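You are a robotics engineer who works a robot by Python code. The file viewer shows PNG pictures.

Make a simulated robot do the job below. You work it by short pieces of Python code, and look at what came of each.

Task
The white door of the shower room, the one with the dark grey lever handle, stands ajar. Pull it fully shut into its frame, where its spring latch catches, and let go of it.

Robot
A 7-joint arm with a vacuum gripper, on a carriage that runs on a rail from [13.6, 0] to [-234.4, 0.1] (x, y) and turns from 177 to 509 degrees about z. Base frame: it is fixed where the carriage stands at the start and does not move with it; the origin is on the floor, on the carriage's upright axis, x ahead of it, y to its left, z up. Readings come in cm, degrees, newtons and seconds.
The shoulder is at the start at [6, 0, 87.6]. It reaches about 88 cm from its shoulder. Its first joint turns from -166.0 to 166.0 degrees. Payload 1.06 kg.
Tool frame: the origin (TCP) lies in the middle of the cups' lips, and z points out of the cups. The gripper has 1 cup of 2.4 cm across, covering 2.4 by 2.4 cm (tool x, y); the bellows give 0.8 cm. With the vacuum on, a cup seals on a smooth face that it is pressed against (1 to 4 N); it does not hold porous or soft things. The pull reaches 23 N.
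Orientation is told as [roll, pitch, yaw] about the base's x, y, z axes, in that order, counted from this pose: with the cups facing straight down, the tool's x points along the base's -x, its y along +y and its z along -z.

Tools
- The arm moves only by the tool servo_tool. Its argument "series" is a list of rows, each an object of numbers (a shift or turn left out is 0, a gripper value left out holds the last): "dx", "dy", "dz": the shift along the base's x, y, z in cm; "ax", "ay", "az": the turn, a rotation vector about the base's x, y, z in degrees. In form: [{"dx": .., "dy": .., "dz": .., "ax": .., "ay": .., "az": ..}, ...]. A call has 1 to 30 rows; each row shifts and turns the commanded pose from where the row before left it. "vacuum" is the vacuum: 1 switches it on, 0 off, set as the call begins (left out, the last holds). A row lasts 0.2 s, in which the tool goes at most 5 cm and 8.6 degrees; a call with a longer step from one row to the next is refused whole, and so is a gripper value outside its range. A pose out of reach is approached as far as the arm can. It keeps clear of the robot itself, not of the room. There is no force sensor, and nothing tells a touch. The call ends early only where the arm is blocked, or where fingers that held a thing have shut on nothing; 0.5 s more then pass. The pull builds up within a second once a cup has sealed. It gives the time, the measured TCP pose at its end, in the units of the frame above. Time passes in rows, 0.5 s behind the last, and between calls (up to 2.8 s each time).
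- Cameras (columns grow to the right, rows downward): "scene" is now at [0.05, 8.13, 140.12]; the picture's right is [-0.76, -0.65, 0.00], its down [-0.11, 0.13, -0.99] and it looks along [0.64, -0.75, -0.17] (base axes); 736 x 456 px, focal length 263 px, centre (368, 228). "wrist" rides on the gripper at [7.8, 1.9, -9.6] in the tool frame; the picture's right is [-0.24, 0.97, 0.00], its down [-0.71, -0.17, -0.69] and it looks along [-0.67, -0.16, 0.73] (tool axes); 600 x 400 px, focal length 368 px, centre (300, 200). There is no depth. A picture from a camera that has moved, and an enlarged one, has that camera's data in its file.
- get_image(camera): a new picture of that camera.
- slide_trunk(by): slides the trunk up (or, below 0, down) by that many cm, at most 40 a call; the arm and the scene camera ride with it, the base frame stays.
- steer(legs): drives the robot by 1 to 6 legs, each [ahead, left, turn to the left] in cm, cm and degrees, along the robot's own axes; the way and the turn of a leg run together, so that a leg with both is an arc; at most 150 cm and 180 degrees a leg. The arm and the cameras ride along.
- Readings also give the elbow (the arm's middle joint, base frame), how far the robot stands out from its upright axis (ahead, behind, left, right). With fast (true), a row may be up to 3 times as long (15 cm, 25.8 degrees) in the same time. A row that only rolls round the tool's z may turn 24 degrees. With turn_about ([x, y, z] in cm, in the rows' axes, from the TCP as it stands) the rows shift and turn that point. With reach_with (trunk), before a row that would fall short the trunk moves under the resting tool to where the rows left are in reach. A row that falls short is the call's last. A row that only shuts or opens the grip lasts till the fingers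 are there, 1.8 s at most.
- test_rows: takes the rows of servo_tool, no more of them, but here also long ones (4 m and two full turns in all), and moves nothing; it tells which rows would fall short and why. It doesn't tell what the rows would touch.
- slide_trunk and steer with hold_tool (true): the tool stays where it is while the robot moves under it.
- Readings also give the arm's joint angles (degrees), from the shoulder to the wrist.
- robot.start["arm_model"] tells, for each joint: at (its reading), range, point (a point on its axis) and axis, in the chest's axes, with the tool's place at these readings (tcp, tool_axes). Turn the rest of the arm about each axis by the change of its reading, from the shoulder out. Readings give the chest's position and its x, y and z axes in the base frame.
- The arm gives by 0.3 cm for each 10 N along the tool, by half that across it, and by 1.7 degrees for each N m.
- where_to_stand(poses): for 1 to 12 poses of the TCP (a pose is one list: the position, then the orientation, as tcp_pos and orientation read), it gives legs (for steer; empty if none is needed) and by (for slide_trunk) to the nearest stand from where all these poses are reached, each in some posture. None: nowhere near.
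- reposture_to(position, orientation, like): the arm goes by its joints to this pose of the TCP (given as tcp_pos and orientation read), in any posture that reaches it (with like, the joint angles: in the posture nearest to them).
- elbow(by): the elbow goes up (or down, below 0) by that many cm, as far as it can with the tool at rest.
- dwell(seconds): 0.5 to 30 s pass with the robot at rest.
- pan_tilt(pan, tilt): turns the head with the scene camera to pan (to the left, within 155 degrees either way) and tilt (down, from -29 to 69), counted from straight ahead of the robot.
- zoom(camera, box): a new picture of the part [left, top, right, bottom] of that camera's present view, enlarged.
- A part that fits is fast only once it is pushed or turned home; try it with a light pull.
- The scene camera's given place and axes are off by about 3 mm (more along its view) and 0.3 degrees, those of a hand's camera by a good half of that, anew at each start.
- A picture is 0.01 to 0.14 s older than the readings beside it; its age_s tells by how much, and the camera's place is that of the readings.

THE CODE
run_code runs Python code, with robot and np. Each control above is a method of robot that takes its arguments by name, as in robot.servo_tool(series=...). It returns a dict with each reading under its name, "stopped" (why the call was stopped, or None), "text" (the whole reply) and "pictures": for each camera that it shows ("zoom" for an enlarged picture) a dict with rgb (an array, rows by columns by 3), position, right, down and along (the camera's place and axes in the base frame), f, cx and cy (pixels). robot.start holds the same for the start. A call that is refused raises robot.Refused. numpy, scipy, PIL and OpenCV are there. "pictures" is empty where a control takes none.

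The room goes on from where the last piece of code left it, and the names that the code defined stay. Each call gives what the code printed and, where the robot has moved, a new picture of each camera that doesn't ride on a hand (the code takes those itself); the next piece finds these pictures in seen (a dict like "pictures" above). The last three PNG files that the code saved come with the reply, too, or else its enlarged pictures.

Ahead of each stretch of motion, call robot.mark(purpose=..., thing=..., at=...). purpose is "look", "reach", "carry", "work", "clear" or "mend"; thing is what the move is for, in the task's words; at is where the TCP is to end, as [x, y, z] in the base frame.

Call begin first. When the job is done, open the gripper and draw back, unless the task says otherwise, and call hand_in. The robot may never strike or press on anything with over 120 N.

Request:
begin()

```text
The code runs in /workdir/runs/start0.
t: 0.0
tcp_pos: [51.64, -4.27, 99.99]
orientation: [0.0, 0.0, 0.0]
joint angles: [3.7, 12.6, -2.0, 82.3, 0.4, 85.1, -5.7]
elbow: [17.02, -0.56, 118.83]
trunk travel left (down, up): [-28.3, 30.7]
robot x, y, heading: [0.05, -0.01, 0.1]
stands out: [55.8, 255.4, 22.7, 21.8]
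chest position: [0.03, 0.07, 87.44]
chest axes: [[1.0, 0.0, 0.0], [0.0, 1.0, 0.0], [0.0, 0.0, 1.0]]
head pan, tilt: [-49.4, 9.8]
at 0 s; pictures: scene
```

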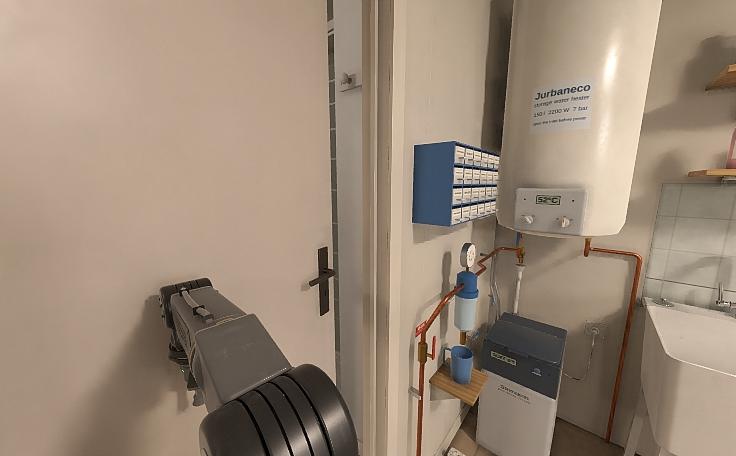

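```python
import json
from PIL import Image
s=robot.start
print({k:v for k,v in s.items() if k not in('pictures',)})
for k,p in s['pictures'].items():
    print(k,{a:b for a,b in p.items() if a!='rgb'})
r=robot.get_image(camera='wrist')
p=r['pictures']['wrist']; print({a:b for a,b in p.items() if a!='rgb'})
Image.fromarray(p['rgb']).save('w0.png')
P0=s['pictures']['scene']
Image.fromarray(P0['rgb']).resize((1472,912),Image.LANCZOS).save('s0.png')
z=robot.zoom(camera='scene',box=[280,210,420,330])
Z0=z['pictures']['zoom']; print({a:b for a,b in Z0.items() if a!='rgb'},Z0['rgb'].shape)
Image.fromarray(Z0['rgb']).save('z0.png')
```

```text
{'stopped': None, 'text': 't: 0.0\ntcp_pos: [51.64, -4.27, 99.99]\norientation: [0.0, 0.0, 0.0]\njoint angles: [3.7, 12.6, -2.0, 82.3, 0.4, 85.1, -5.7]\nelbow: [17.02, -0.56, 118.83]\ntrunk travel left (down, up): [-28.3, 30.7]\nrobot x, y, heading: [0.05, -0.01, 0.1]\nstands out: [55.8, 255.4, 22.7, 21.8]\nchest position: [0.03, 0.07, 87.44]\nchest axes: [[1.0, 0.0, 0.0], [0.0, 1.0, 0.0], [0.0, 0.0, 1.0]]\nhead pan, tilt: [-49.4, 9.8]', 't': 0.0, 'tcp_pos': [51.64, -4.27, 99.99], 'orientation': [0.0, 0.0, 0.0], 'joint angles': [3.7, 12.6, -2.0, 82.3, 0.4, 85.1, -5.7], 'elbow': [17.02, -0.56, 118.83], 'trunk travel left (down, up)': [-28.3, 30.7], 'robot x, y, heading': [0.05, -0.01, 0.1], 'stands out': [55.8, 255.4, 22.7, 21.8], 'chest position': [0.03, 0.07, 87.44], 'chest axes': [[1.0, 0.0, 0.0], [0.0, 1.0, 0.0], [0.0, 0.0, 1.0]], 'head pan, tilt': [-49.4, 9.8], 'arm_model': {'at': [3.74, 12.6, -1.97, 82.33, 0.44, 85.07, -5.7], 'range': [[-164.0, 164.0], [-84.0, 118.0], [-147.0, 147.0], [2.0, 147.0], [-164.0, 164.0], [-115.0, 115.0], [-172.0, 172.0]], 'point': [[6.0, 0.0, -16.37], [6.0, 0.0, 0.0], [8.16, -0.14, 9.7], [16.81, -0.83, 31.53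], [28.16, -1.94, 34.26], [51.59, -4.27, 32.23], [51.59, -4.27, 25.23]], 'axis': [[0.0, 0.0, -1.0], [0.0652, 0.9979, 0.0], [0.2178, -0.0142, 0.9759], [0.0986, 0.9951, -0.0075], [0.9914, -0.0989, -0.086], [0.0993, 0.9951, 0.0001], [0.0, 0.0001, -1.0]], 'slides': [False, False, False, False, False, False, False], 'tcp': [51.59, -4.27, 12.43], 'tool_axes': [[-1.0, 0.0, 0.0], [0.0, 1.0, 0.0001], [0.0, 0.0001, -1.0]]}}
scene {'position': array([5.0000e-02, 8.1300e+00, 1.4012e+02]), 'right': array([-0.7593, -0.6508,  0.    ]), 'down': array([-0.1109,  0.1294, -0.9854]), 'along': array([ 0.6413, -0.7482, -0.1704]), 'f': 262.8, 'cx': 368.0, 'cy': 228.0, 'age_s': 0.043}
wrist {'position': array([ 43.91,  -2.11, 109.58]), 'right': array([0.2347, 0.9721, 0.0017]), 'down': array([ 0.7084, -0.1722,  0.6845]), 'along': array([ 0.6657, -0.1594, -0.729 ]), 'f': 368.2, 'cx': 300.0, 'cy': 200.0, 'age_s': 0.038}
{'position': array([ 43.91,  -2.11, 109.58]), 'right': array([0.2347, 0.9721, 0.0017]), 'down': array([ 0.7084, -0.1722,  0.6845]), 'along': array([ 0.6657, -0.1594, -0.729 ]), 'f': 368.2, 'cx': 300.0, 'cy': 200.0, 'age_s': 0.038}
{'position': array([5.0000e-02, 8.1300e+00, 1.4012e+02]), 'right': array([-0.7593, -0.6508,  0.    ]), 'down': array([-0.1109,  0.1294, -0.9854]), 'along': array([ 0.6413, -0.7482, -0.1704]), 'f': 998.8, 'cx': 436.4, 'cy': 68.4, 'age_s': 0.043} (456, 736, 3)
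at 0 s; pictures: w0.png, s0.png, z0.png
```

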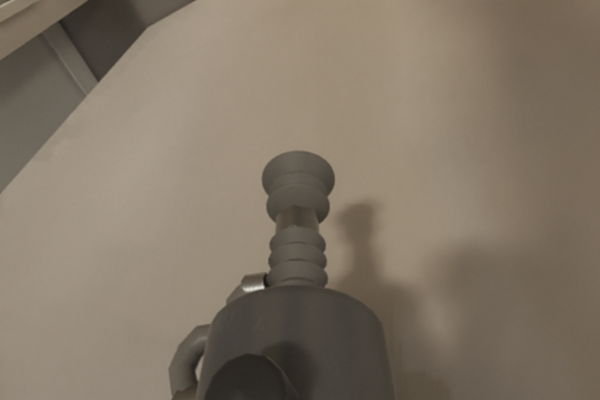

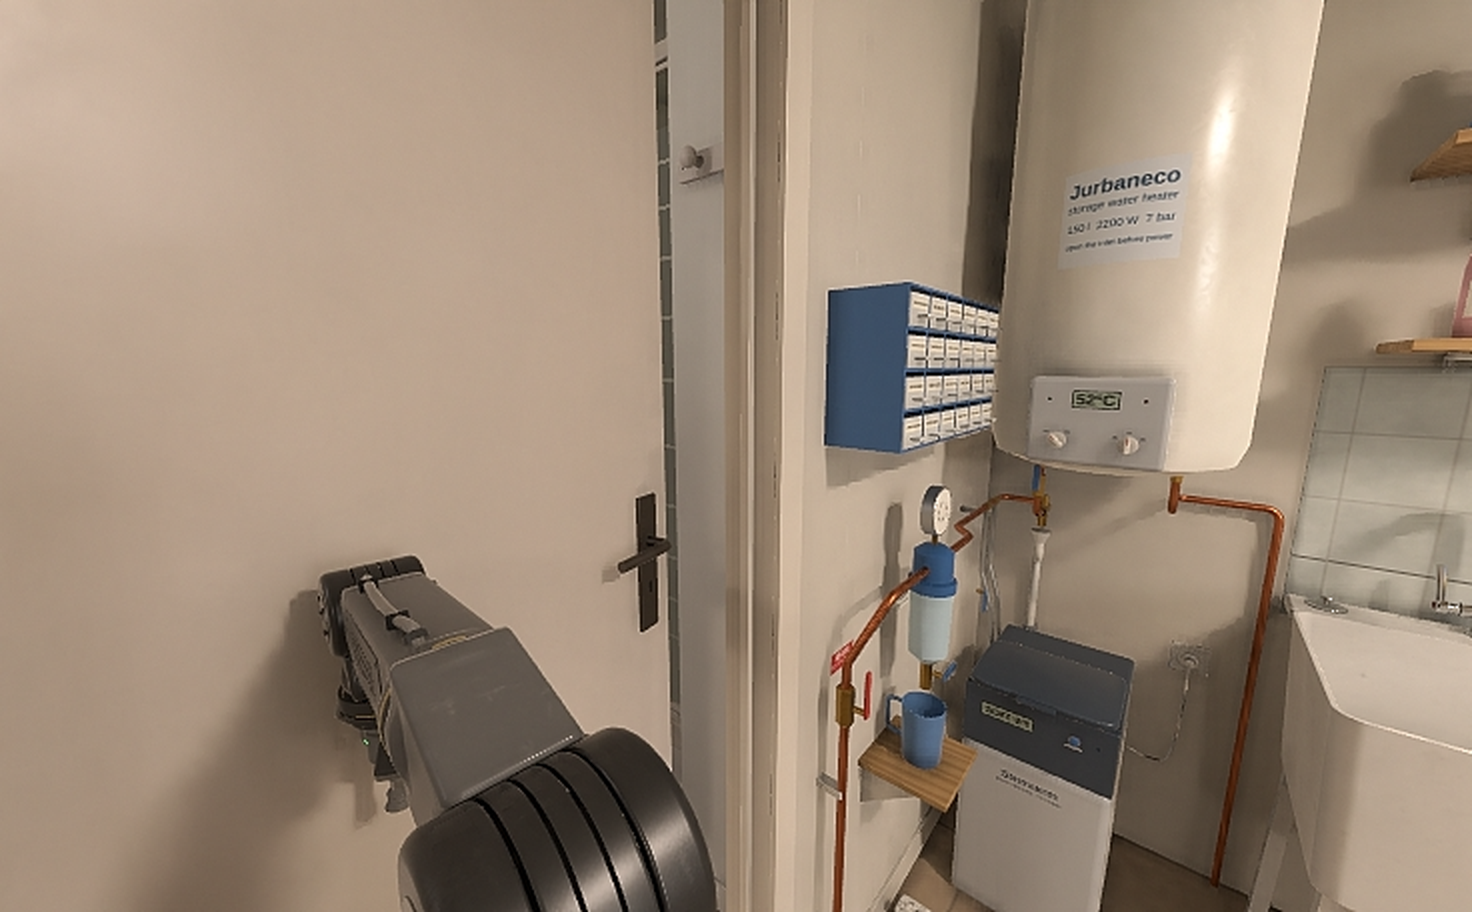

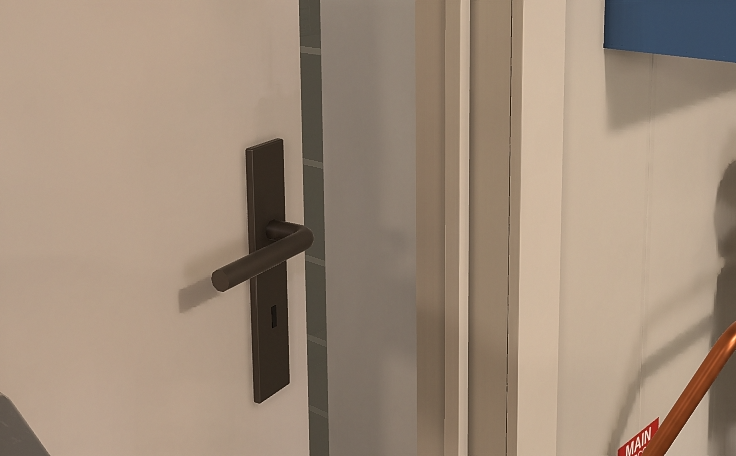

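```python
def ray(p,u,v):
    d=np.array(p['along'])+np.array(p['right'])*(u-p['cx'])/p['f']+np.array(p['down'])*(v-p['cy'])/p['f']
    return np.array(p['position']),d/np.linalg.norm(d)
def onz(p,u,v,z=0):
    o,d=ray(p,u,v); return o+d*(z-o[2])/d[2]
def proj(p,X):
    d=np.array(X)-np.array(p['position']); a=d@p['along']
    return np.array([p['cx']+p['f']*(d@p['right'])/a,p['cy']+p['f']*(d@p['down'])/a])
def save(p,n,k=2):
    im=Image.fromarray(p['rgb']); im.resize((im.width*k,im.height*k),Image.LANCZOS).save(n)
def info(p): print({a:b for a,b in p.items() if a!='rgb'})
robot.mark(purpose='look',thing='white door of the shower room',at=[51.64,-4.27,99.99])
r=robot.pan_tilt(pan=0,tilt=45); print(r['text'])
P1=robot.get_image(camera='scene')['pictures']['scene']; info(P1); save(P1,'s1.png')
```

```text
t: 1.6
tcp_pos: [51.64, -4.27, 99.99]
orientation: [0.0, 0.0, 0.0]
joint angles: [3.7, 12.6, -2.0, 82.3, 0.4, 85.1, -5.7]
elbow: [17.02, -0.56, 118.83]
trunk travel left (down, up): [-28.3, 30.7]
robot x, y, heading: [0.05, -0.01, 0.1]
stands out: [55.8, 255.4, 21.8, 21.8]
chest position: [0.03, 0.07, 87.44]
chest axes: [[1.0, 0.0, 0.0], [0.0, 1.0, 0.0], [0.0, 0.0, 1.0]]
head pan, tilt: [-0.1, 45.1]
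{'position': array([  2.13,  15.18, 134.58]), 'right': array([-0.0012, -1.    ,  0.    ]), 'down': array([-0.7082,  0.0008, -0.706 ]), 'along': array([ 0.706 , -0.0008, -0.7082]), 'f': 262.8, 'cx': 368.0, 'cy': 228.0, 'age_s': 0.047}
at 2 s; pictures: scene, s1.png
```

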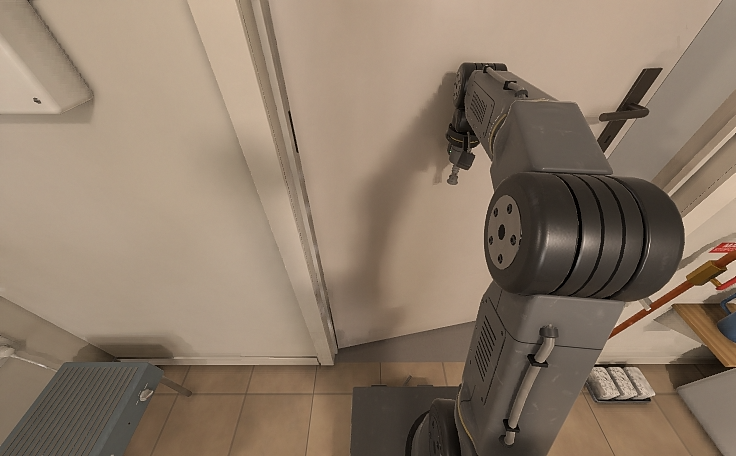

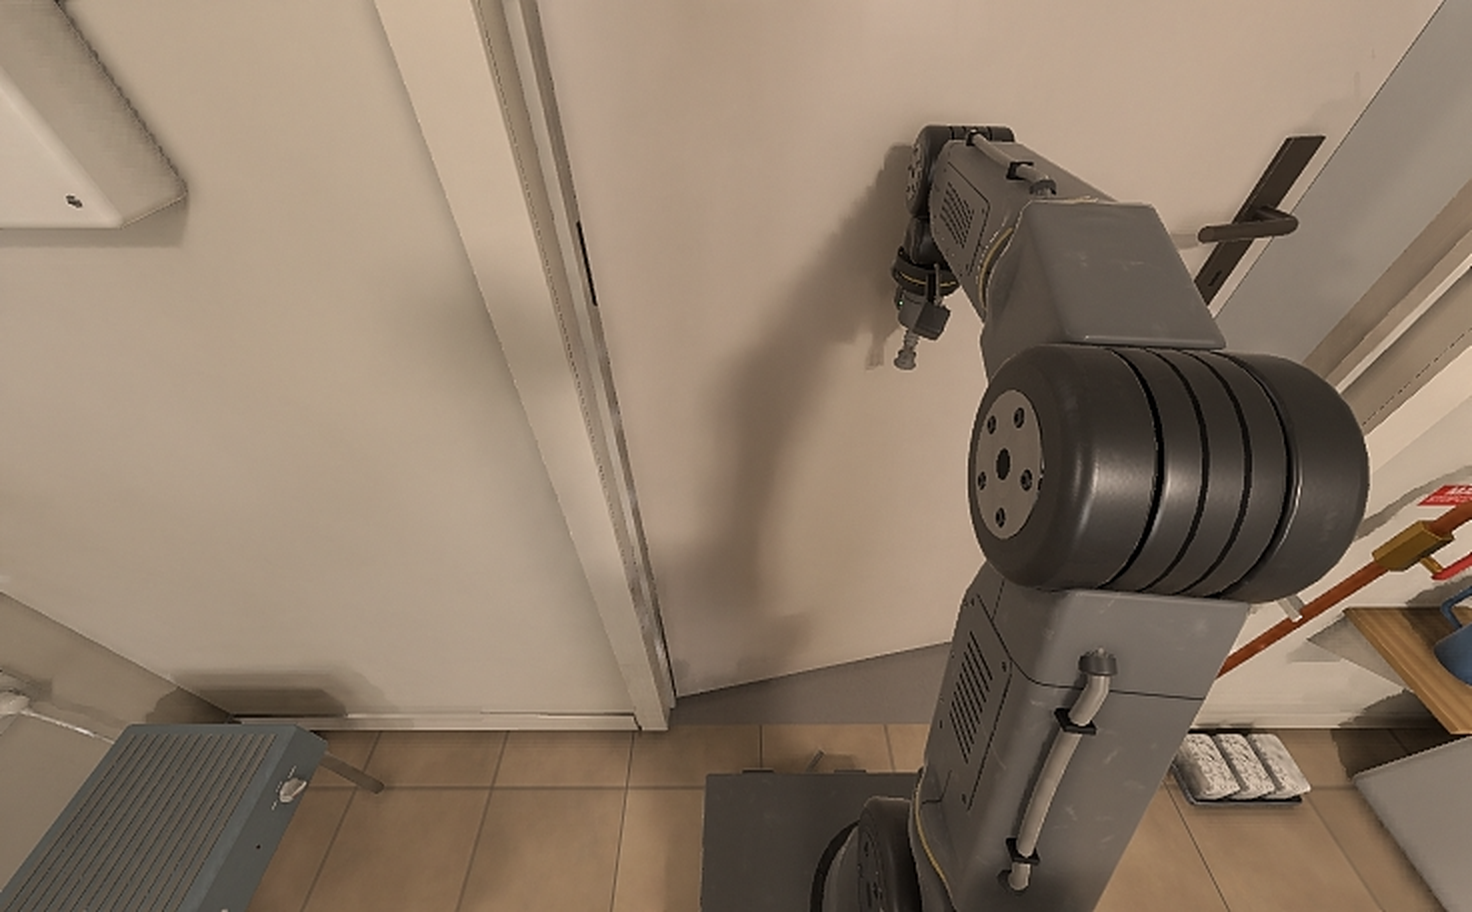

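```python
def zoom(box,name,cam='scene'):
    z=robot.zoom(camera=cam,box=box)['pictures']['zoom']; save(z,name); return z
Z1=zoom([300,320,400,382],'z1.png')
Z2=zoom([390,295,490,357],'z2.png')
Z3=zoom([560,55,720,155],'z3.png')
for z in (Z1,Z2,Z3): info(z)
```

```text
{'position': array([  2.13,  15.18, 134.58]), 'right': array([-0.0012, -1.    ,  0.    ]), 'down': array([-0.7082,  0.0008, -0.706 ]), 'along': array([ 0.706 , -0.0008, -0.7082]), 'f': 1933.1, 'cx': 500.4, 'cy': -676.6, 'age_s': 0.047}
{'position': array([  2.13,  15.18, 134.58]), 'right': array([-0.0012, -1.    ,  0.    ]), 'down': array([-0.7082,  0.0008, -0.706 ]), 'along': array([ 0.706 , -0.0008, -0.7082]), 'f': 1933.1, 'cx': -161.5, 'cy': -492.8, 'age_s': 0.047}
{'position': array([  2.13,  15.18, 134.58]), 'right': array([-0.0012, -1.    ,  0.    ]), 'down': array([-0.7082,  0.0008, -0.706 ]), 'along': array([ 0.706 , -0.0008, -0.7082]), 'f': 1198.5, 'cx': -872.3, 'cy': 788.9, 'age_s': 0.047}
at 2 s; pictures: z1.png, z2.png, z3.png
```

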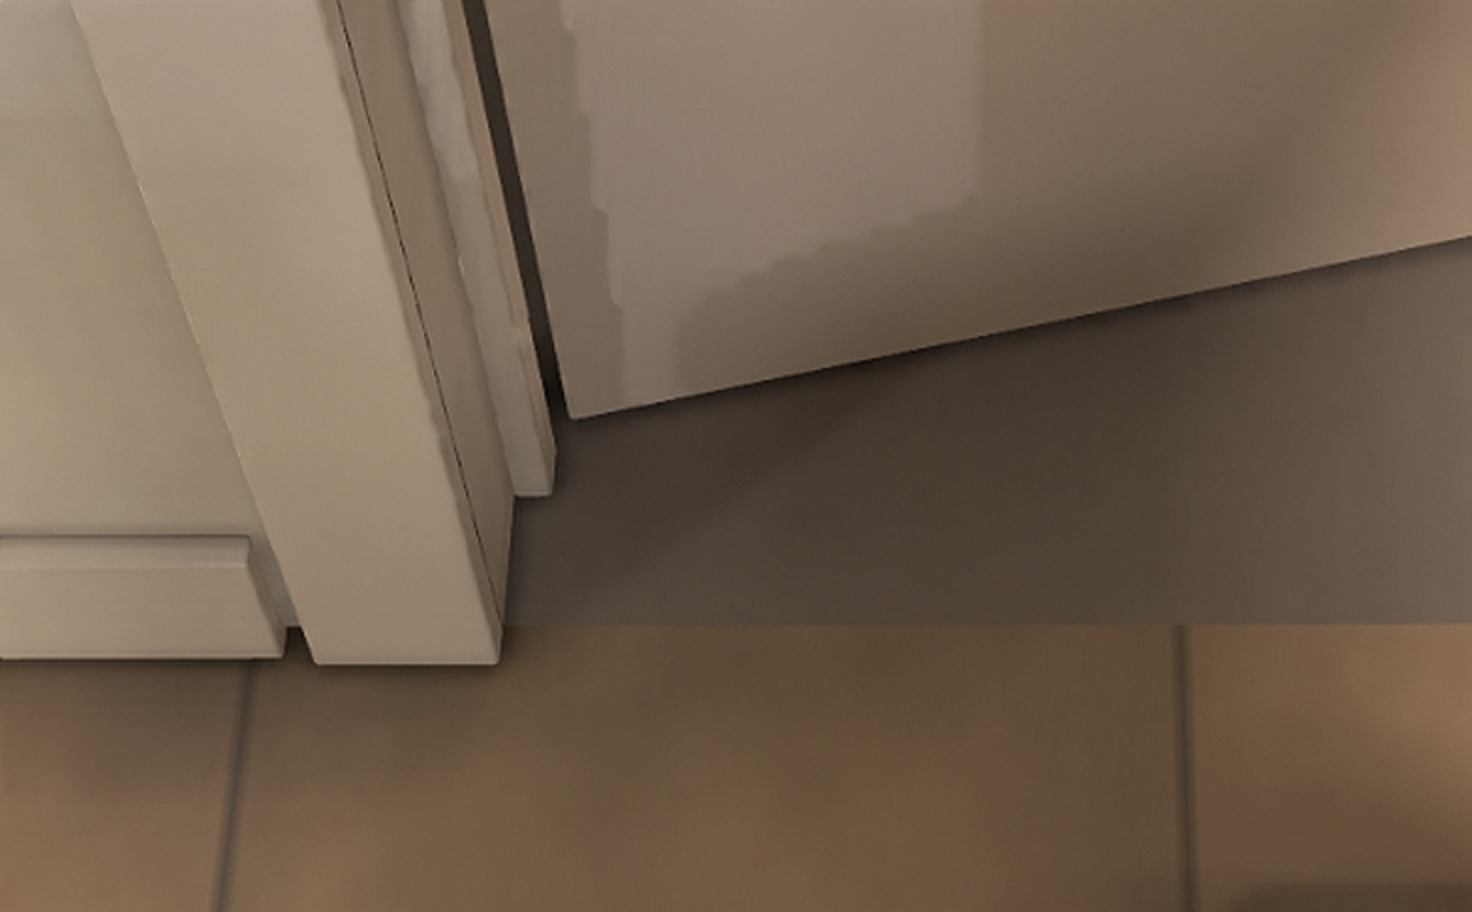

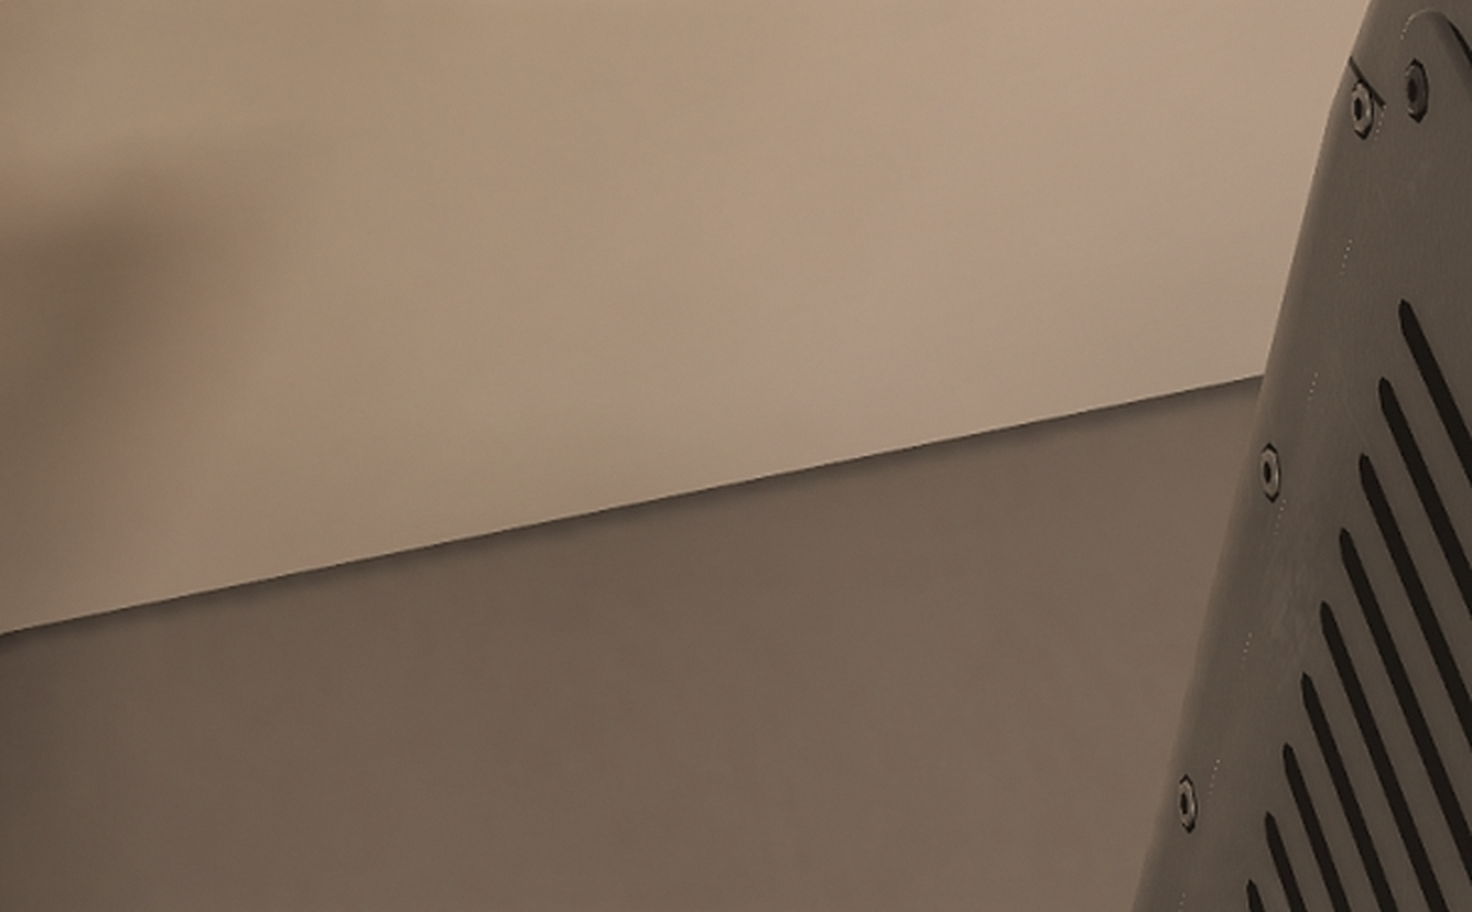

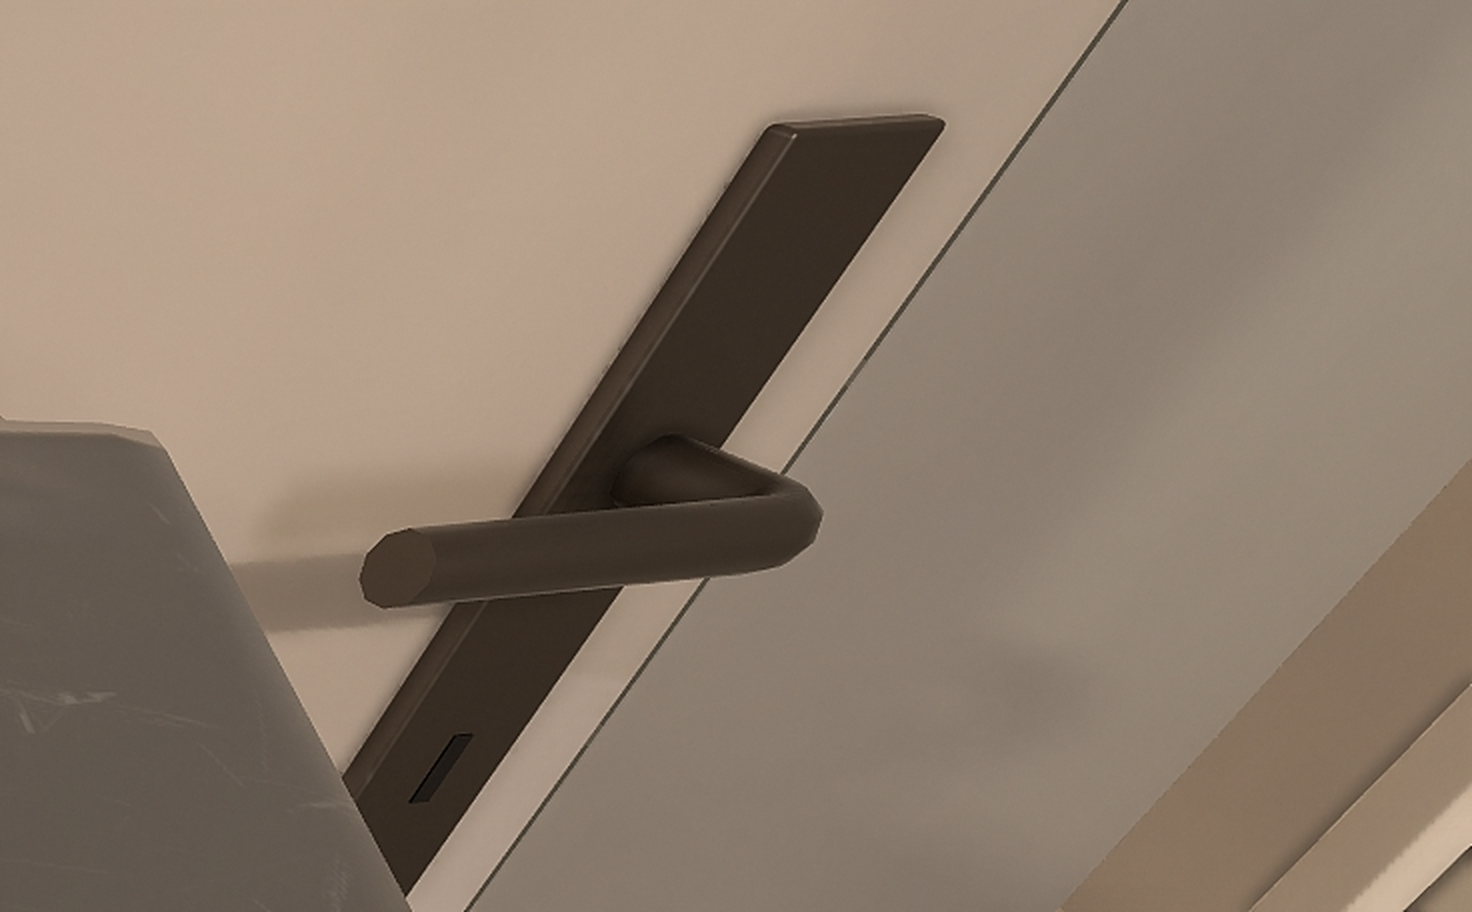

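```python
np.set_printoptions(precision=2,suppress=True)
for n,(u,v) in dict(arch_l=(315,664),arch_r=(498,664),wall=(505,625),wall2=(1400,624),stop0=(514,496),stop1=(551,495),stop2=(557,455)).items():
    print(n,onz(Z1,u/2,v/2))
for zz in (0.5,1,1.5):
    a=onz(Z1,572/2,419/2,zz);b=onz(Z1,1471/2,236/2,zz);c=onz(Z2,0,633/2,zz);d=onz(Z2,1262/2,374/2,zz)
    print(zz,a,b,c,d,np.degrees(np.arctan2(d[0]-a[0],a[1]-d[1])))
def tri(*obs):
    A=np.zeros((3,3));B=np.zeros(3);R=[]
    for p,u,v in obs:
        o,d=ray(p,u,v);M=np.eye(3)-np.outer(d,d);A+=M;B+=M@o;R.append((o,M))
    X=np.linalg.solve(A,B);return X,[np.linalg.norm(M@(X-o)) for o,M in R]
print('plate TR',tri((Z0,283,139),(Z3,944/2,122/2)))
print('plate TL',tri((Z0,252,148),(Z3,795/2,133/2)))
print('lever tip',tri((Z0,220,281),(Z3,397/2,568/2)))
print('key top',tri((Z0,274,306),(Z3,463/2,735/2)))
a=onz(Z1,572/2,419/2,1);d=onz(Z2,1262/2,374/2,1)
t=(d-a)/np.linalg.norm(d-a);n=np.array([-t[1],t[0],0])
def onpl(p,u,v,a,n):
    o,dd=ray(p,u,v);return o+dd*((a-o)@n)/(dd@n)
print(t,n)
for nm,p,u,v in [('edge',Z0,300,50),('edge',Z0,309,440),('edge',Z3,1120/2,0),('edge',Z3,465/2,455),('plTL',Z0,246,149),('plTL',Z3,768/2,126/2),('plBL',Z0,254,402)]:
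    X=onpl(p,u,v,a,n);print(nm,X,(X-a)@t)
W0=robot.start['pictures']['wrist']
for u,v in [(147,27),(195,0)]: print(onz(W0,u,v,1))
for u,v in [(147,27),(0,193)]: print(onpl(W0,u,v,a,n))
```

```text
arch_l [44.22 37.31  0.  ]
arch_r [44.21 31.39  0.  ]
wall [45.39 31.27  0.  ]
wall2 [45.39  2.13  0.  ]
stop0 [49.41 31.33  0.  ]
stop1 [49.44 30.1   0.  ]
stop2 [50.72 30.    0.  ]
0.5 [51.7  29.54  0.5 ] [57.83 -1.22  0.5 ] [56.82  3.96  0.5 ] [ 66.12 -42.36   0.5 ] 11.3350095859524
1 [51.52 29.48  1.  ] [57.62 -1.15  1.  ] [56.61  4.    1.  ] [ 65.88 -42.15   1.  ] 11.335009585952404
1.5 [51.34 29.43  1.5 ] [57.41 -1.09  1.5 ] [56.41  4.04  1.5 ] [ 65.64 -41.93   1.5 ] 11.335009585952402
plate TR (array([ 66.95, -48.92, 118.66]), [np.float64(0.050728756675517336), np.float64(0.050728756675518245)])
plate TL (array([ 66.68, -45.24, 118.55]), [np.float64(0.10940949396446788), np.float64(0.10940949396449057)])
lever tip (array([ 59.82, -36.21, 111.01]), [np.float64(0.05726336669381797), np.float64(0.057263366693832356)])
key top (array([ 66.5 , -46.98, 103.61]), [np.float64(0.07225765381121936), np.float64(0.07225765381120543)])
[ 0.2  -0.98  0.  ] [0.98 0.2  0.  ]
edge [ 67.84 -51.91 126.31] 83.0153046853967
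edge [ 67.83 -51.88  87.89] 82.98573464137061
edge [ 67.85 -51.98 120.91] 83.08399166611134
edge [ 67.87 -52.06  97.31] 83.16442568595707
plTL [ 66.29 -44.18 118.82] 75.12627202138499
plTL [ 66.29 -44.22 118.7 ] 75.16899968063747
plBL [ 66.27 -44.12  95.59] 75.06391783101051
[ 68.21 -51.94   1.  ]
[ 65.01 -35.94   1.  ]
[ 67.58 -50.63   3.84]
[ 67.63 -50.9   71.32]
at 2 s; pictures: none, as the robot has not moved
```

```python
ex=np.array([1.,0,0]);ey=np.array([0,1.,0]);ez=np.array([0,0,1.])
for u,v in [(523,20),(517,440),(566,20),(557,440)]: print('arch',onpl(Z0,u,v,np.array([44.2,0,0]),ex))
print('wall/jamb line',onpl(Z0,512,20,np.array([45.4,0,0]),ex))
for u,v in [(471,20),(460,20)]: print('stop',onpl(Z0,u,v,np.array([49.42,0,0]),ex))
yj=onpl(Z0,512,20,np.array([45.4,0,0]),ex)[1]
print('jamb far',onpl(Z0,415,20,np.array([0,yj,0]),ey),'stop far',onpl(Z0,445,20,np.array([0,yj+1.25,0]),ey))
print('box',onpl(P0,413,222,np.array([45.4,0,0]),ex),'pipe',onpl(P0,421,400,np.array([41,0,0]),ex))
from scipy.spatial.transform import Rotation as Ro
from scipy.optimize import least_squares
am=robot.start['arm_model'];chest=np.array(robot.start['chest position'])
def fk(q):
    R=np.eye(3);T=np.zeros(3);pts=[]
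    for i in range(7):
        p=np.array(am['point'][i]);ax=np.array(am['axis'][i]);ax/=np.linalg.norm(ax)
        pts.append(R@p+T+chest)
        Ri=Ro.from_rotvec(ax*np.radians(q[i]-am['at'][i])).as_matrix()
        T=R@(p-Ri@p)+T;R=R@Ri
    return R@np.array(am['tcp'])+T+chest,R@np.array(am['tool_axes']).T,pts
def ik(p,R,q0):
    def f(q):
        pp,RR,_=fk(q);return np.r_[pp-p,30*Ro.from_matrix(RR@R.T).as_rotvec(),0.003*(q-q0)]
    return least_squares(f,q0).x
R0=np.diag([-1.,1,-1]);p0=np.array(robot.start['tcp_pos'])
for roll in (0,45,90,-45):
    Rg=Ro.from_euler('z',11.3,degrees=True).as_matrix()@Ro.from_euler('x',roll,degrees=True).as_matrix()@Ro.from_euler('y',-90,degrees=True).as_matrix()@R0
    g=a+75*t-4*n;g[2]=90
    rv=Ro.from_matrix(Rg@R0.T).as_rotvec();q=np.array(am['at'])
    for k in range(1,21):
        q=ik(p0+(g-p0)*k/20,Ro.from_rotvec(rv*k/20).as_matrix()@R0,q)
        if k%5==0: print(roll,k,q.round(0),fk(q)[2][3],fk(q)[2][5])
    print(Rg[:,0],np.degrees(np.linalg.norm(rv)))
Z4=zoom([420,120,520,195],'z4.png')
```

```text
arch [ 44.2  -53.51 130.8 ]
arch [ 44.2  -53.54  96.11]
arch [ 44.2  -59.44 130.24]
arch [ 44.2  -59.49  93.48]
wall/jamb line [ 45.4  -53.73 130.68]
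stop [ 49.42 -53.71 130.36]
stop [ 49.42 -52.32 130.49]
jamb far [ 55.43 -53.73 129.87] stop far [ 51.1  -52.48 130.34]
box [ 45.4  -68.   127.07] pipe [ 41.   -70.18  59.78]
0 5 [ 15.   9.  -6.  93.  13.  58. -28.] [ 14.43  -2.62 119.59] [ 46.78 -15.31 115.78]
0 10 [ 32.  15.  -4.  97.  48.  43. -69.] [ 16.06  -6.53 118.54] [ 43.11 -26.5  108.99]
0 15 [  49.   30.    3.   90.   83.   49. -109.] [ 19.24 -14.84 114.18] [ 41.61 -37.69 100.06]
0 20 [  58.   55.    9.   65.   97.   64. -123.] [ 21.98 -24.3  103.67] [ 42.92 -48.72  90.  ]
[-0. -0. -1.] 90.55535782086135
45 5 [ 17.  11.  -7.  90.  20.  64. -24.] [ 15.62  -3.39 119.18] [ 47.36 -17.62 115.75]
45 10 [ 33.  19.  -6.  92.  51.  55. -50.] [ 17.73  -8.09 117.58] [ 43.84 -29.65 108.89]
45 15 [ 48.  34.  -0.  84.  80.  59. -71.] [ 20.46 -15.85 112.93] [ 42.11 -40.03  99.95]
45 20 [ 57.  54.   7.  65.  99.  65. -78.] [ 22.4  -23.97 103.73] [ 42.92 -48.72  90.  ]
[-0.14  0.69 -0.71] 94.8198423995373
90 5 [ 19.  15.  -7.  86.  25.  72. -17.] [ 17.24  -4.37 118.52] [ 48.43 -19.88 115.59]
90 10 [ 35.  24.  -7.  85.  54.  68. -29.] [ 19.65 -10.   116.16] [ 44.97 -32.81 108.4 ]
90 15 [ 48.  38.  -2.  78.  79.  68. -34.] [ 21.64 -17.21 111.31] [ 42.74 -42.37  99.34]
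90 20 [ 55.  54.   5.  65. 100.  66. -32.] [ 22.78 -23.69 103.77] [ 42.92 -48.72  90.  ]
[-0.2   0.98 -0.  ] 113.70495282551867
-45 5 [ 13.   7.  -6.  95.   4.  54. -31.] [ 13.69  -2.01 119.82] [ 46.66 -12.88 115.69]
-45 10 [ 31.  11.  -1. 102.  42.  30. -85.] [ 14.67  -5.29 119.2 ] [ 42.76 -23.25 108.7 ]
-45 15 [  53.   28.   10.   95.   89.   40. -151.] [ 17.85 -14.36 115.07] [ 41.23 -35.32  99.71]
-45 20 [  60.   55.   13.   65.   95.   62. -168.] [ 21.35 -24.78 103.55] [ 42.92 -48.72  90.  ]
[ 0.14 -0.69 -0.71] 102.86048404741217
at 2 s; pictures: z4.png
```

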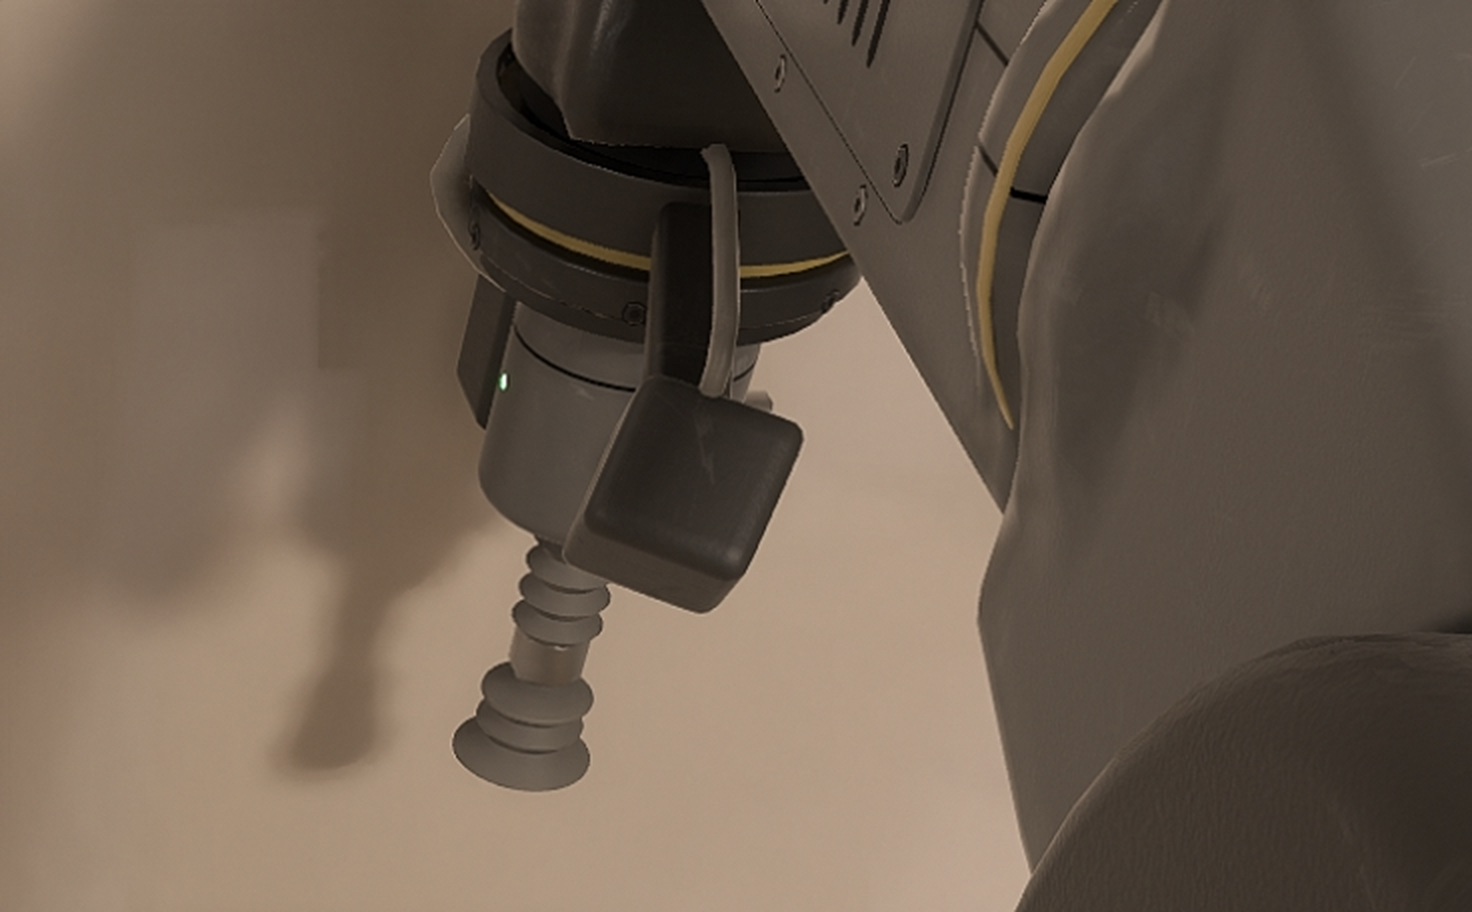

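```python
def Rz(d): return Ro.from_euler('z',d,degrees=True).as_matrix()
Rshut=Ro.from_euler('x',90,degrees=True).as_matrix()@Ro.from_euler('y',-90,degrees=True).as_matrix()@R0
Rg=Rz(11.3)@Rshut
g=a+71.5*t-3*n;g[2]=99
def rows_from(poses):
    out=[]
    for (pa,Ra),(pb,Rb) in zip(poses[:-1],poses[1:]):
        d=pb-pa;w=np.degrees(Ro.from_matrix(Rb@Ra.T).as_rotvec())
        out.append(dict(zip(('dx','dy','dz','ax','ay','az'),map(float,np.r_[d,w]))))
    return out
def prof(N,ramp=3):
    w=np.array([min(1,(i+1)/(ramp+1),(N-i)/(ramp+1)) for i in range(N)]);return np.r_[0,np.cumsum(w)/w.sum()]
rv=Ro.from_matrix(Rg@R0.T).as_rotvec()
poses=[(p0+(g-p0)*s-n*1.5*np.sin(np.pi*s),Ro.from_rotvec(rv*s).as_matrix()@R0) for s in prof(17)]
q=np.array(am['at'])
for p,R in poses:
    q=ik(p,R,q);w=fk(q)[2][5];cam=p+R@np.array([7.8,1.9,-9.6])
    print(p,'wrist',w,'door dist tcp/wrist/cam',np.array([(a-p)@n,(a-w)@n,(a-cam)@n]),'jamb',round(np.hypot(w[0]-44.2,w[1]+53.5),1))
rows=rows_from(poses)
print(robot.test_rows(series=rows)['text'])
```

```text
[51.64 -4.27 99.99] wrist [ 51.64  -4.27 119.79] door dist tcp/wrist/cam [ 6.52  6.52 13.79] jamb 49.8
[51.75 -4.95 99.97] wrist [ 51.37  -5.4  119.76] door dist tcp/wrist/cam [ 6.54  7.   13.97] jamb 48.6
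[51.98 -6.3  99.94] wrist [ 50.82  -7.64 119.66] door dist tcp/wrist/cam [ 6.58  7.98 14.32] jamb 46.3
[52.33 -8.33 99.88] wrist [ 49.94 -10.92 119.37] door dist tcp/wrist/cam [ 6.63  9.49 14.82] jamb 43.0
[ 52.82 -11.02  99.81] wrist [ 48.71 -15.16 118.74] door dist tcp/wrist/cam [ 6.69 11.53 15.43] jamb 38.6
[ 53.35 -13.71  99.74] wrist [ 47.47 -19.18 117.84] door dist tcp/wrist/cam [ 6.7  13.54 15.94] jamb 34.5
[ 53.93 -16.39  99.67] wrist [ 46.25 -22.98 116.7 ] door dist tcp/wrist/cam [ 6.66 15.47 16.34] jamb 30.6
[ 54.57 -19.06  99.6 ] wrist [ 45.12 -26.51 115.32] door dist tcp/wrist/cam [ 6.55 17.28 16.59] jamb 27.0
[ 55.28 -21.71  99.53] wrist [ 44.1  -29.77 113.75] door dist tcp/wrist/cam [ 6.37 18.92 16.7 ] jamb 23.7
[ 56.07 -24.35  99.46] wrist [ 43.24 -32.74 112.  ] door dist tcp/wrist/cam [ 6.12 20.34 16.65] jamb 20.8
[ 56.93 -26.98  99.39] wrist [ 42.58 -35.41 110.12] door dist tcp/wrist/cam [ 5.8  21.52 16.43] jamb 18.2
[ 57.85 -29.59  99.32] wrist [ 42.13 -37.78 108.14] door dist tcp/wrist/cam [ 5.4  22.43 16.04] jamb 15.9
[ 58.84 -32.19  99.25] wrist [ 41.92 -39.86 106.09] door dist tcp/wrist/cam [ 4.94 23.04 15.5 ] jamb 13.8
[ 59.89 -34.77  99.18] wrist [ 41.97 -41.67 104.02] door dist tcp/wrist/cam [ 4.43 23.35 14.82] jamb 12.0
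[ 60.97 -37.35  99.11] wrist [ 42.27 -43.21 101.96] door dist tcp/wrist/cam [ 3.87 23.36 14.01] jamb 10.5
[ 61.8  -39.28  99.05] wrist [ 42.67 -44.21 100.46] door dist tcp/wrist/cam [ 3.44 23.16 13.33] jamb 9.4
[ 62.35 -40.57  99.02] wrist [ 43.02 -44.81  99.48] door dist tcp/wrist/cam [ 3.15 22.94 12.84] jamb 8.8
[ 62.63 -41.21  99.  ] wrist [ 43.22 -45.09  99.  ] door dist tcp/wrist/cam [ 3.  22.8 12.6] jamb 8.5
every row is in reach
at 2 s; pictures: scene
```

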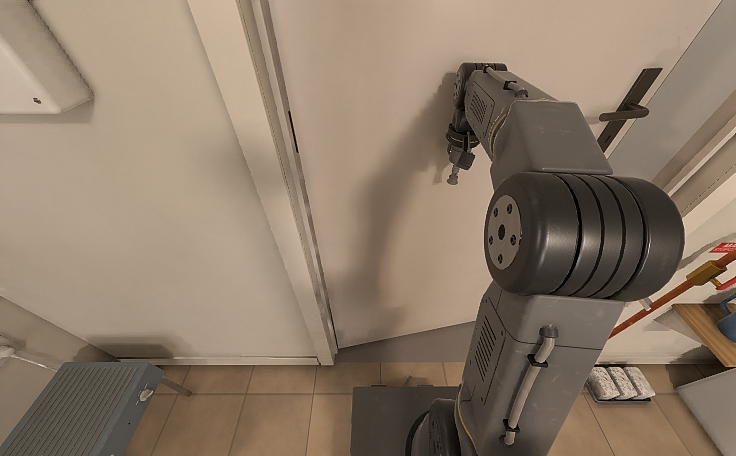

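```python
robot.mark(purpose='look',thing='latch side of the white door',at=p0.tolist())
robot.pan_tilt(pan=-42,tilt=24)
robot.mark(purpose='reach',thing='white door of the shower room',at=(g+3.6*n).tolist())
r=robot.servo_tool(series=rows,vacuum=0);print(r['text'])
W1=robot.get_image(camera='wrist')['pictures']['wrist'];save(W1,'w1.png');info(W1)
P2=robot.get_image(camera='scene')['pictures']['scene']
c=proj(P2,[62,-47,106]);print(c)
BOX=[int(c[0]-90),int(c[1]-56),int(c[0]+90),int(c[1]+56)]
Z5=zoom(BOX,'z5.png')
```

```text
t: 6.8
tcp_pos: [62.54, -41.28, 99.13]
orientation: [89.8, 0.0, -78.8]
joint angles: [50.2, 42.5, -0.7, 70.9, 102.2, 64.5, -26.1]
elbow: [22.04, -19.06, 109.46]
joints allow a turn about the tool's z of: [200.0, -150.0]
trunk travel left (down, up): [-28.3, 30.7]
robot x, y, heading: [0.05, -0.01, 0.1]
stands out: [62.9, 255.4, 22.6, 50.9]
chest position: [0.03, 0.07, 87.44]
chest axes: [[1.0, 0.0, 0.0], [0.0, 1.0, 0.0], [0.0, 0.0, 1.0]]
head pan, tilt: [-42.0, 24.0]
{'position': array([ 51.71, -35.49, 100.87]), 'right': array([ 0.05, -0.23,  0.97]), 'down': array([-0.54, -0.83, -0.17]), 'along': array([ 0.84, -0.51, -0.16]), 'f': 368.2, 'cx': 300.0, 'cy': 200.0, 'age_s': 0.036}
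[369.93 213.97]
at 7 s; pictures: scene, w1.png, z5.png
```

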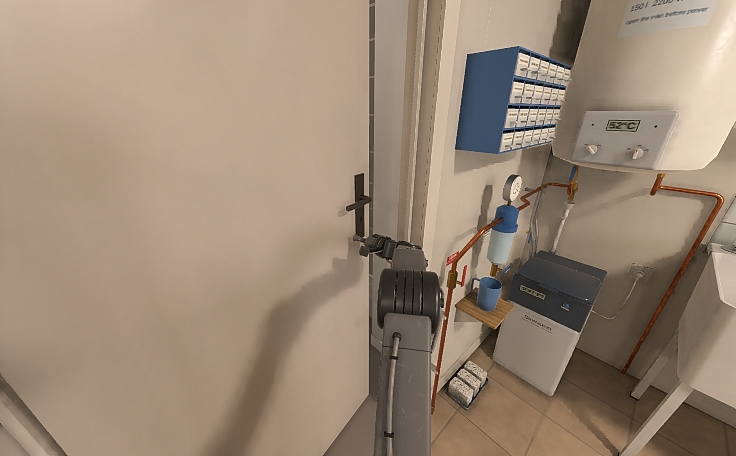

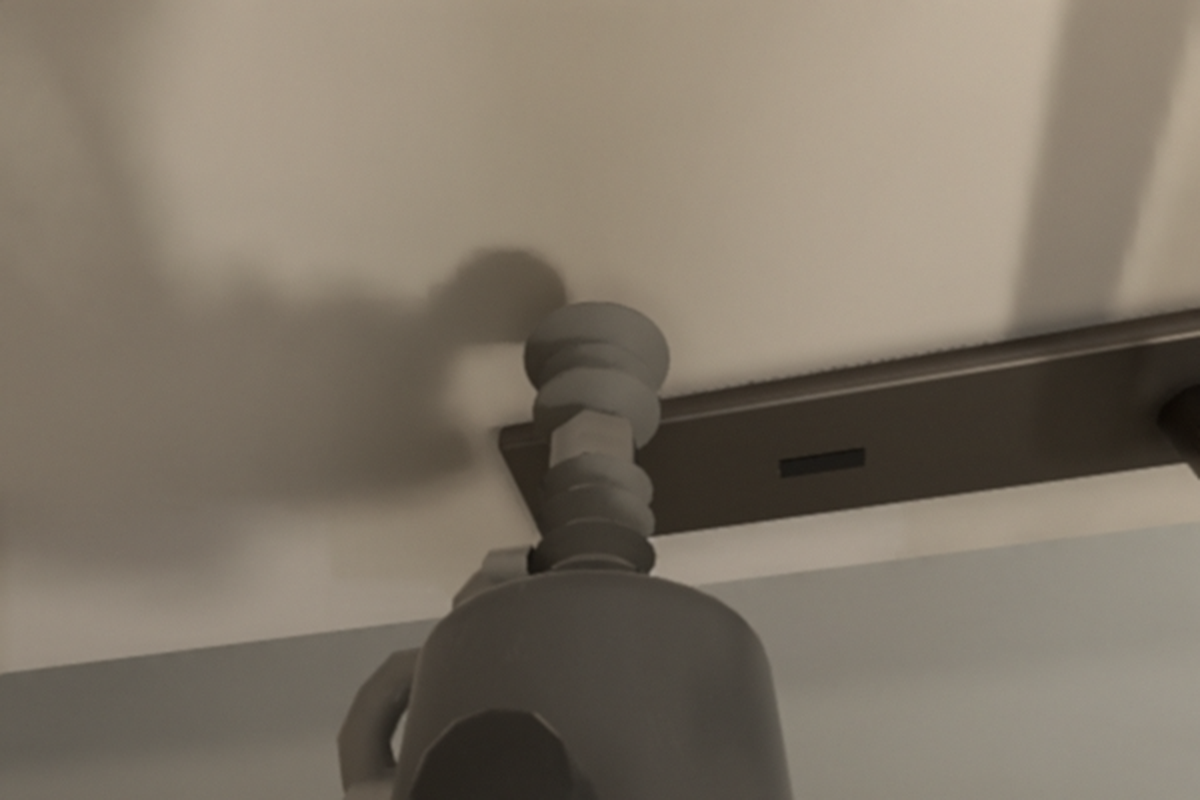

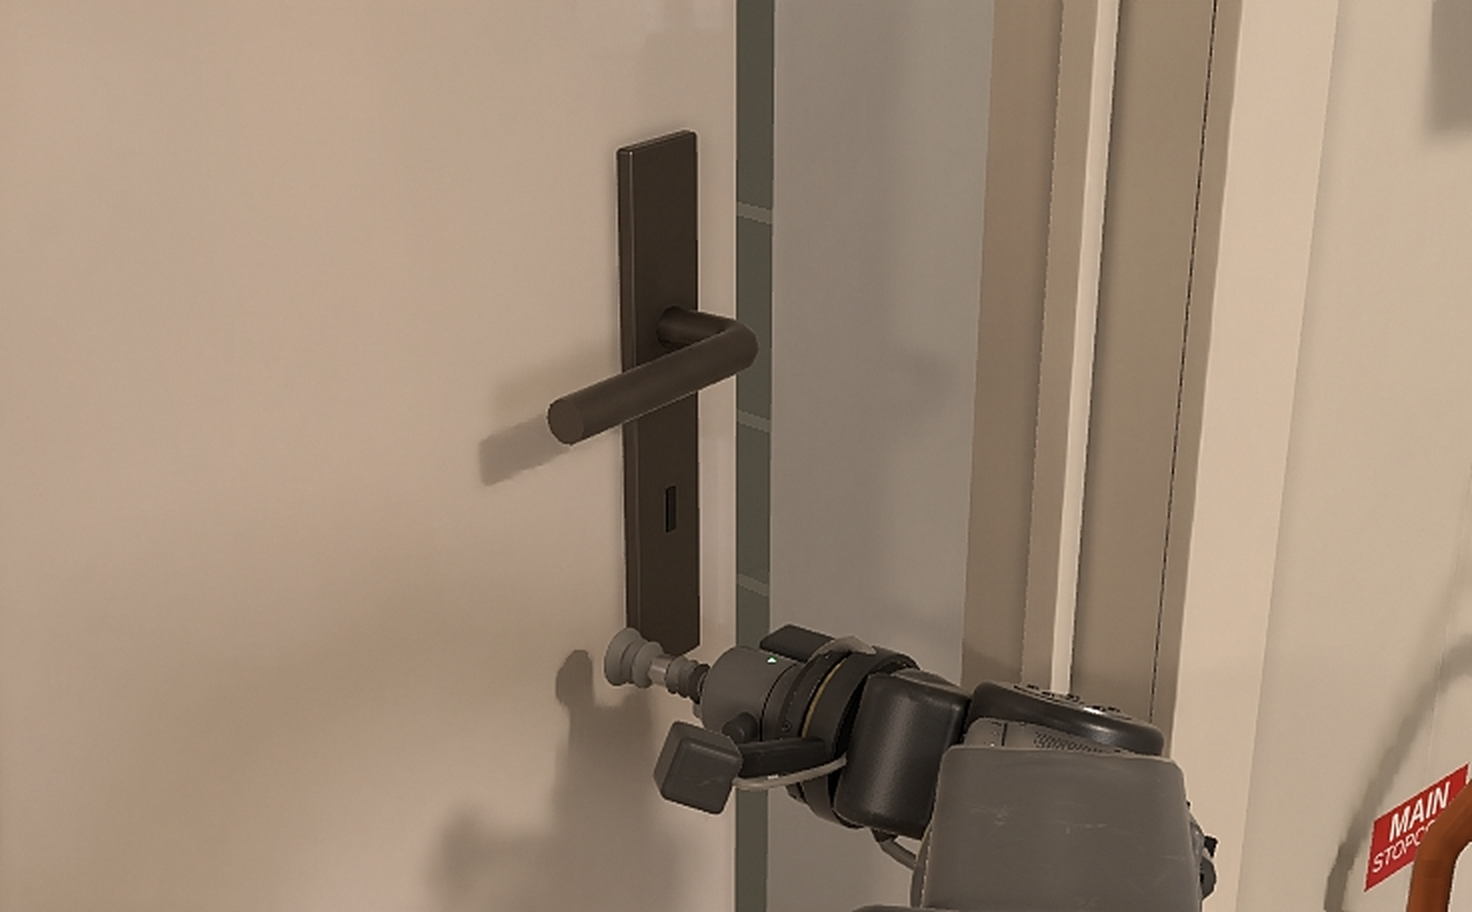

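```python
pc=np.array(r['tcp_pos'])
for nm,obs in dict(keytop=[(W1,865/2,457/2),(Z5,671/2,487/2),(Z3,463/2,735/2),(Z0,274,306)],keybot=[(W1,780/2,468/2),(Z5,671/2,531/2),(Z3,419/2,802/2),(Z0,274.5,328)],plBL=[(W1,499/2,427/2),(Z0,253.5,402)]).items():
    X,e=tri(*obs);print(nm,X,np.array(e),'s',(X-a)@t,'off',(X-a)@n)
print('tcp s',(pc-a)@t,'off',(pc-a)@n)
for u,v in [(0,673),(1199,524)]:
    X=onpl(W1,u/2,v/2,a,n);print('edge',X,(X-a)@t)
for u,v in [(700,392),(1199,309)]:
    X=onpl(W1,u/2,v/2,a,n);print('plate',X,(X-a)@t)
print('cup in scene',proj(Z5,pc)*2, 'in wrist',proj(W1,pc)*2)
Z6=zoom([310,380,420,448],'z6.png')
```

```text
keytop [ 66.01 -46.63 103.86] [0.28 0.13 0.11 0.11] s 77.48042884078194 off -0.7497439624239254
keybot [ 65.87 -46.5  101.9 ] [0.25 0.14 0.05 0.1 ] s 77.31877601223954 off -0.8633324485446009
plBL [ 66.99 -44.85  95.17] [0.2 0.2] s 75.92349340168782 off 0.562824403332817
tcp s 71.54806229013393 off -3.1030640417246595
edge [ 67.95 -52.48  73.63] 83.58979210923124
edge [ 67.99 -52.7  113.22] 83.81534871007037
plate [ 66.38 -44.65 100.39] 75.60922242264189
plate [ 66.39 -44.71 110.93] 75.66553687074857
cup in scene [631.92 649.33] in wrist [608.76 357.74]
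at 7 s; pictures: z6.png
```

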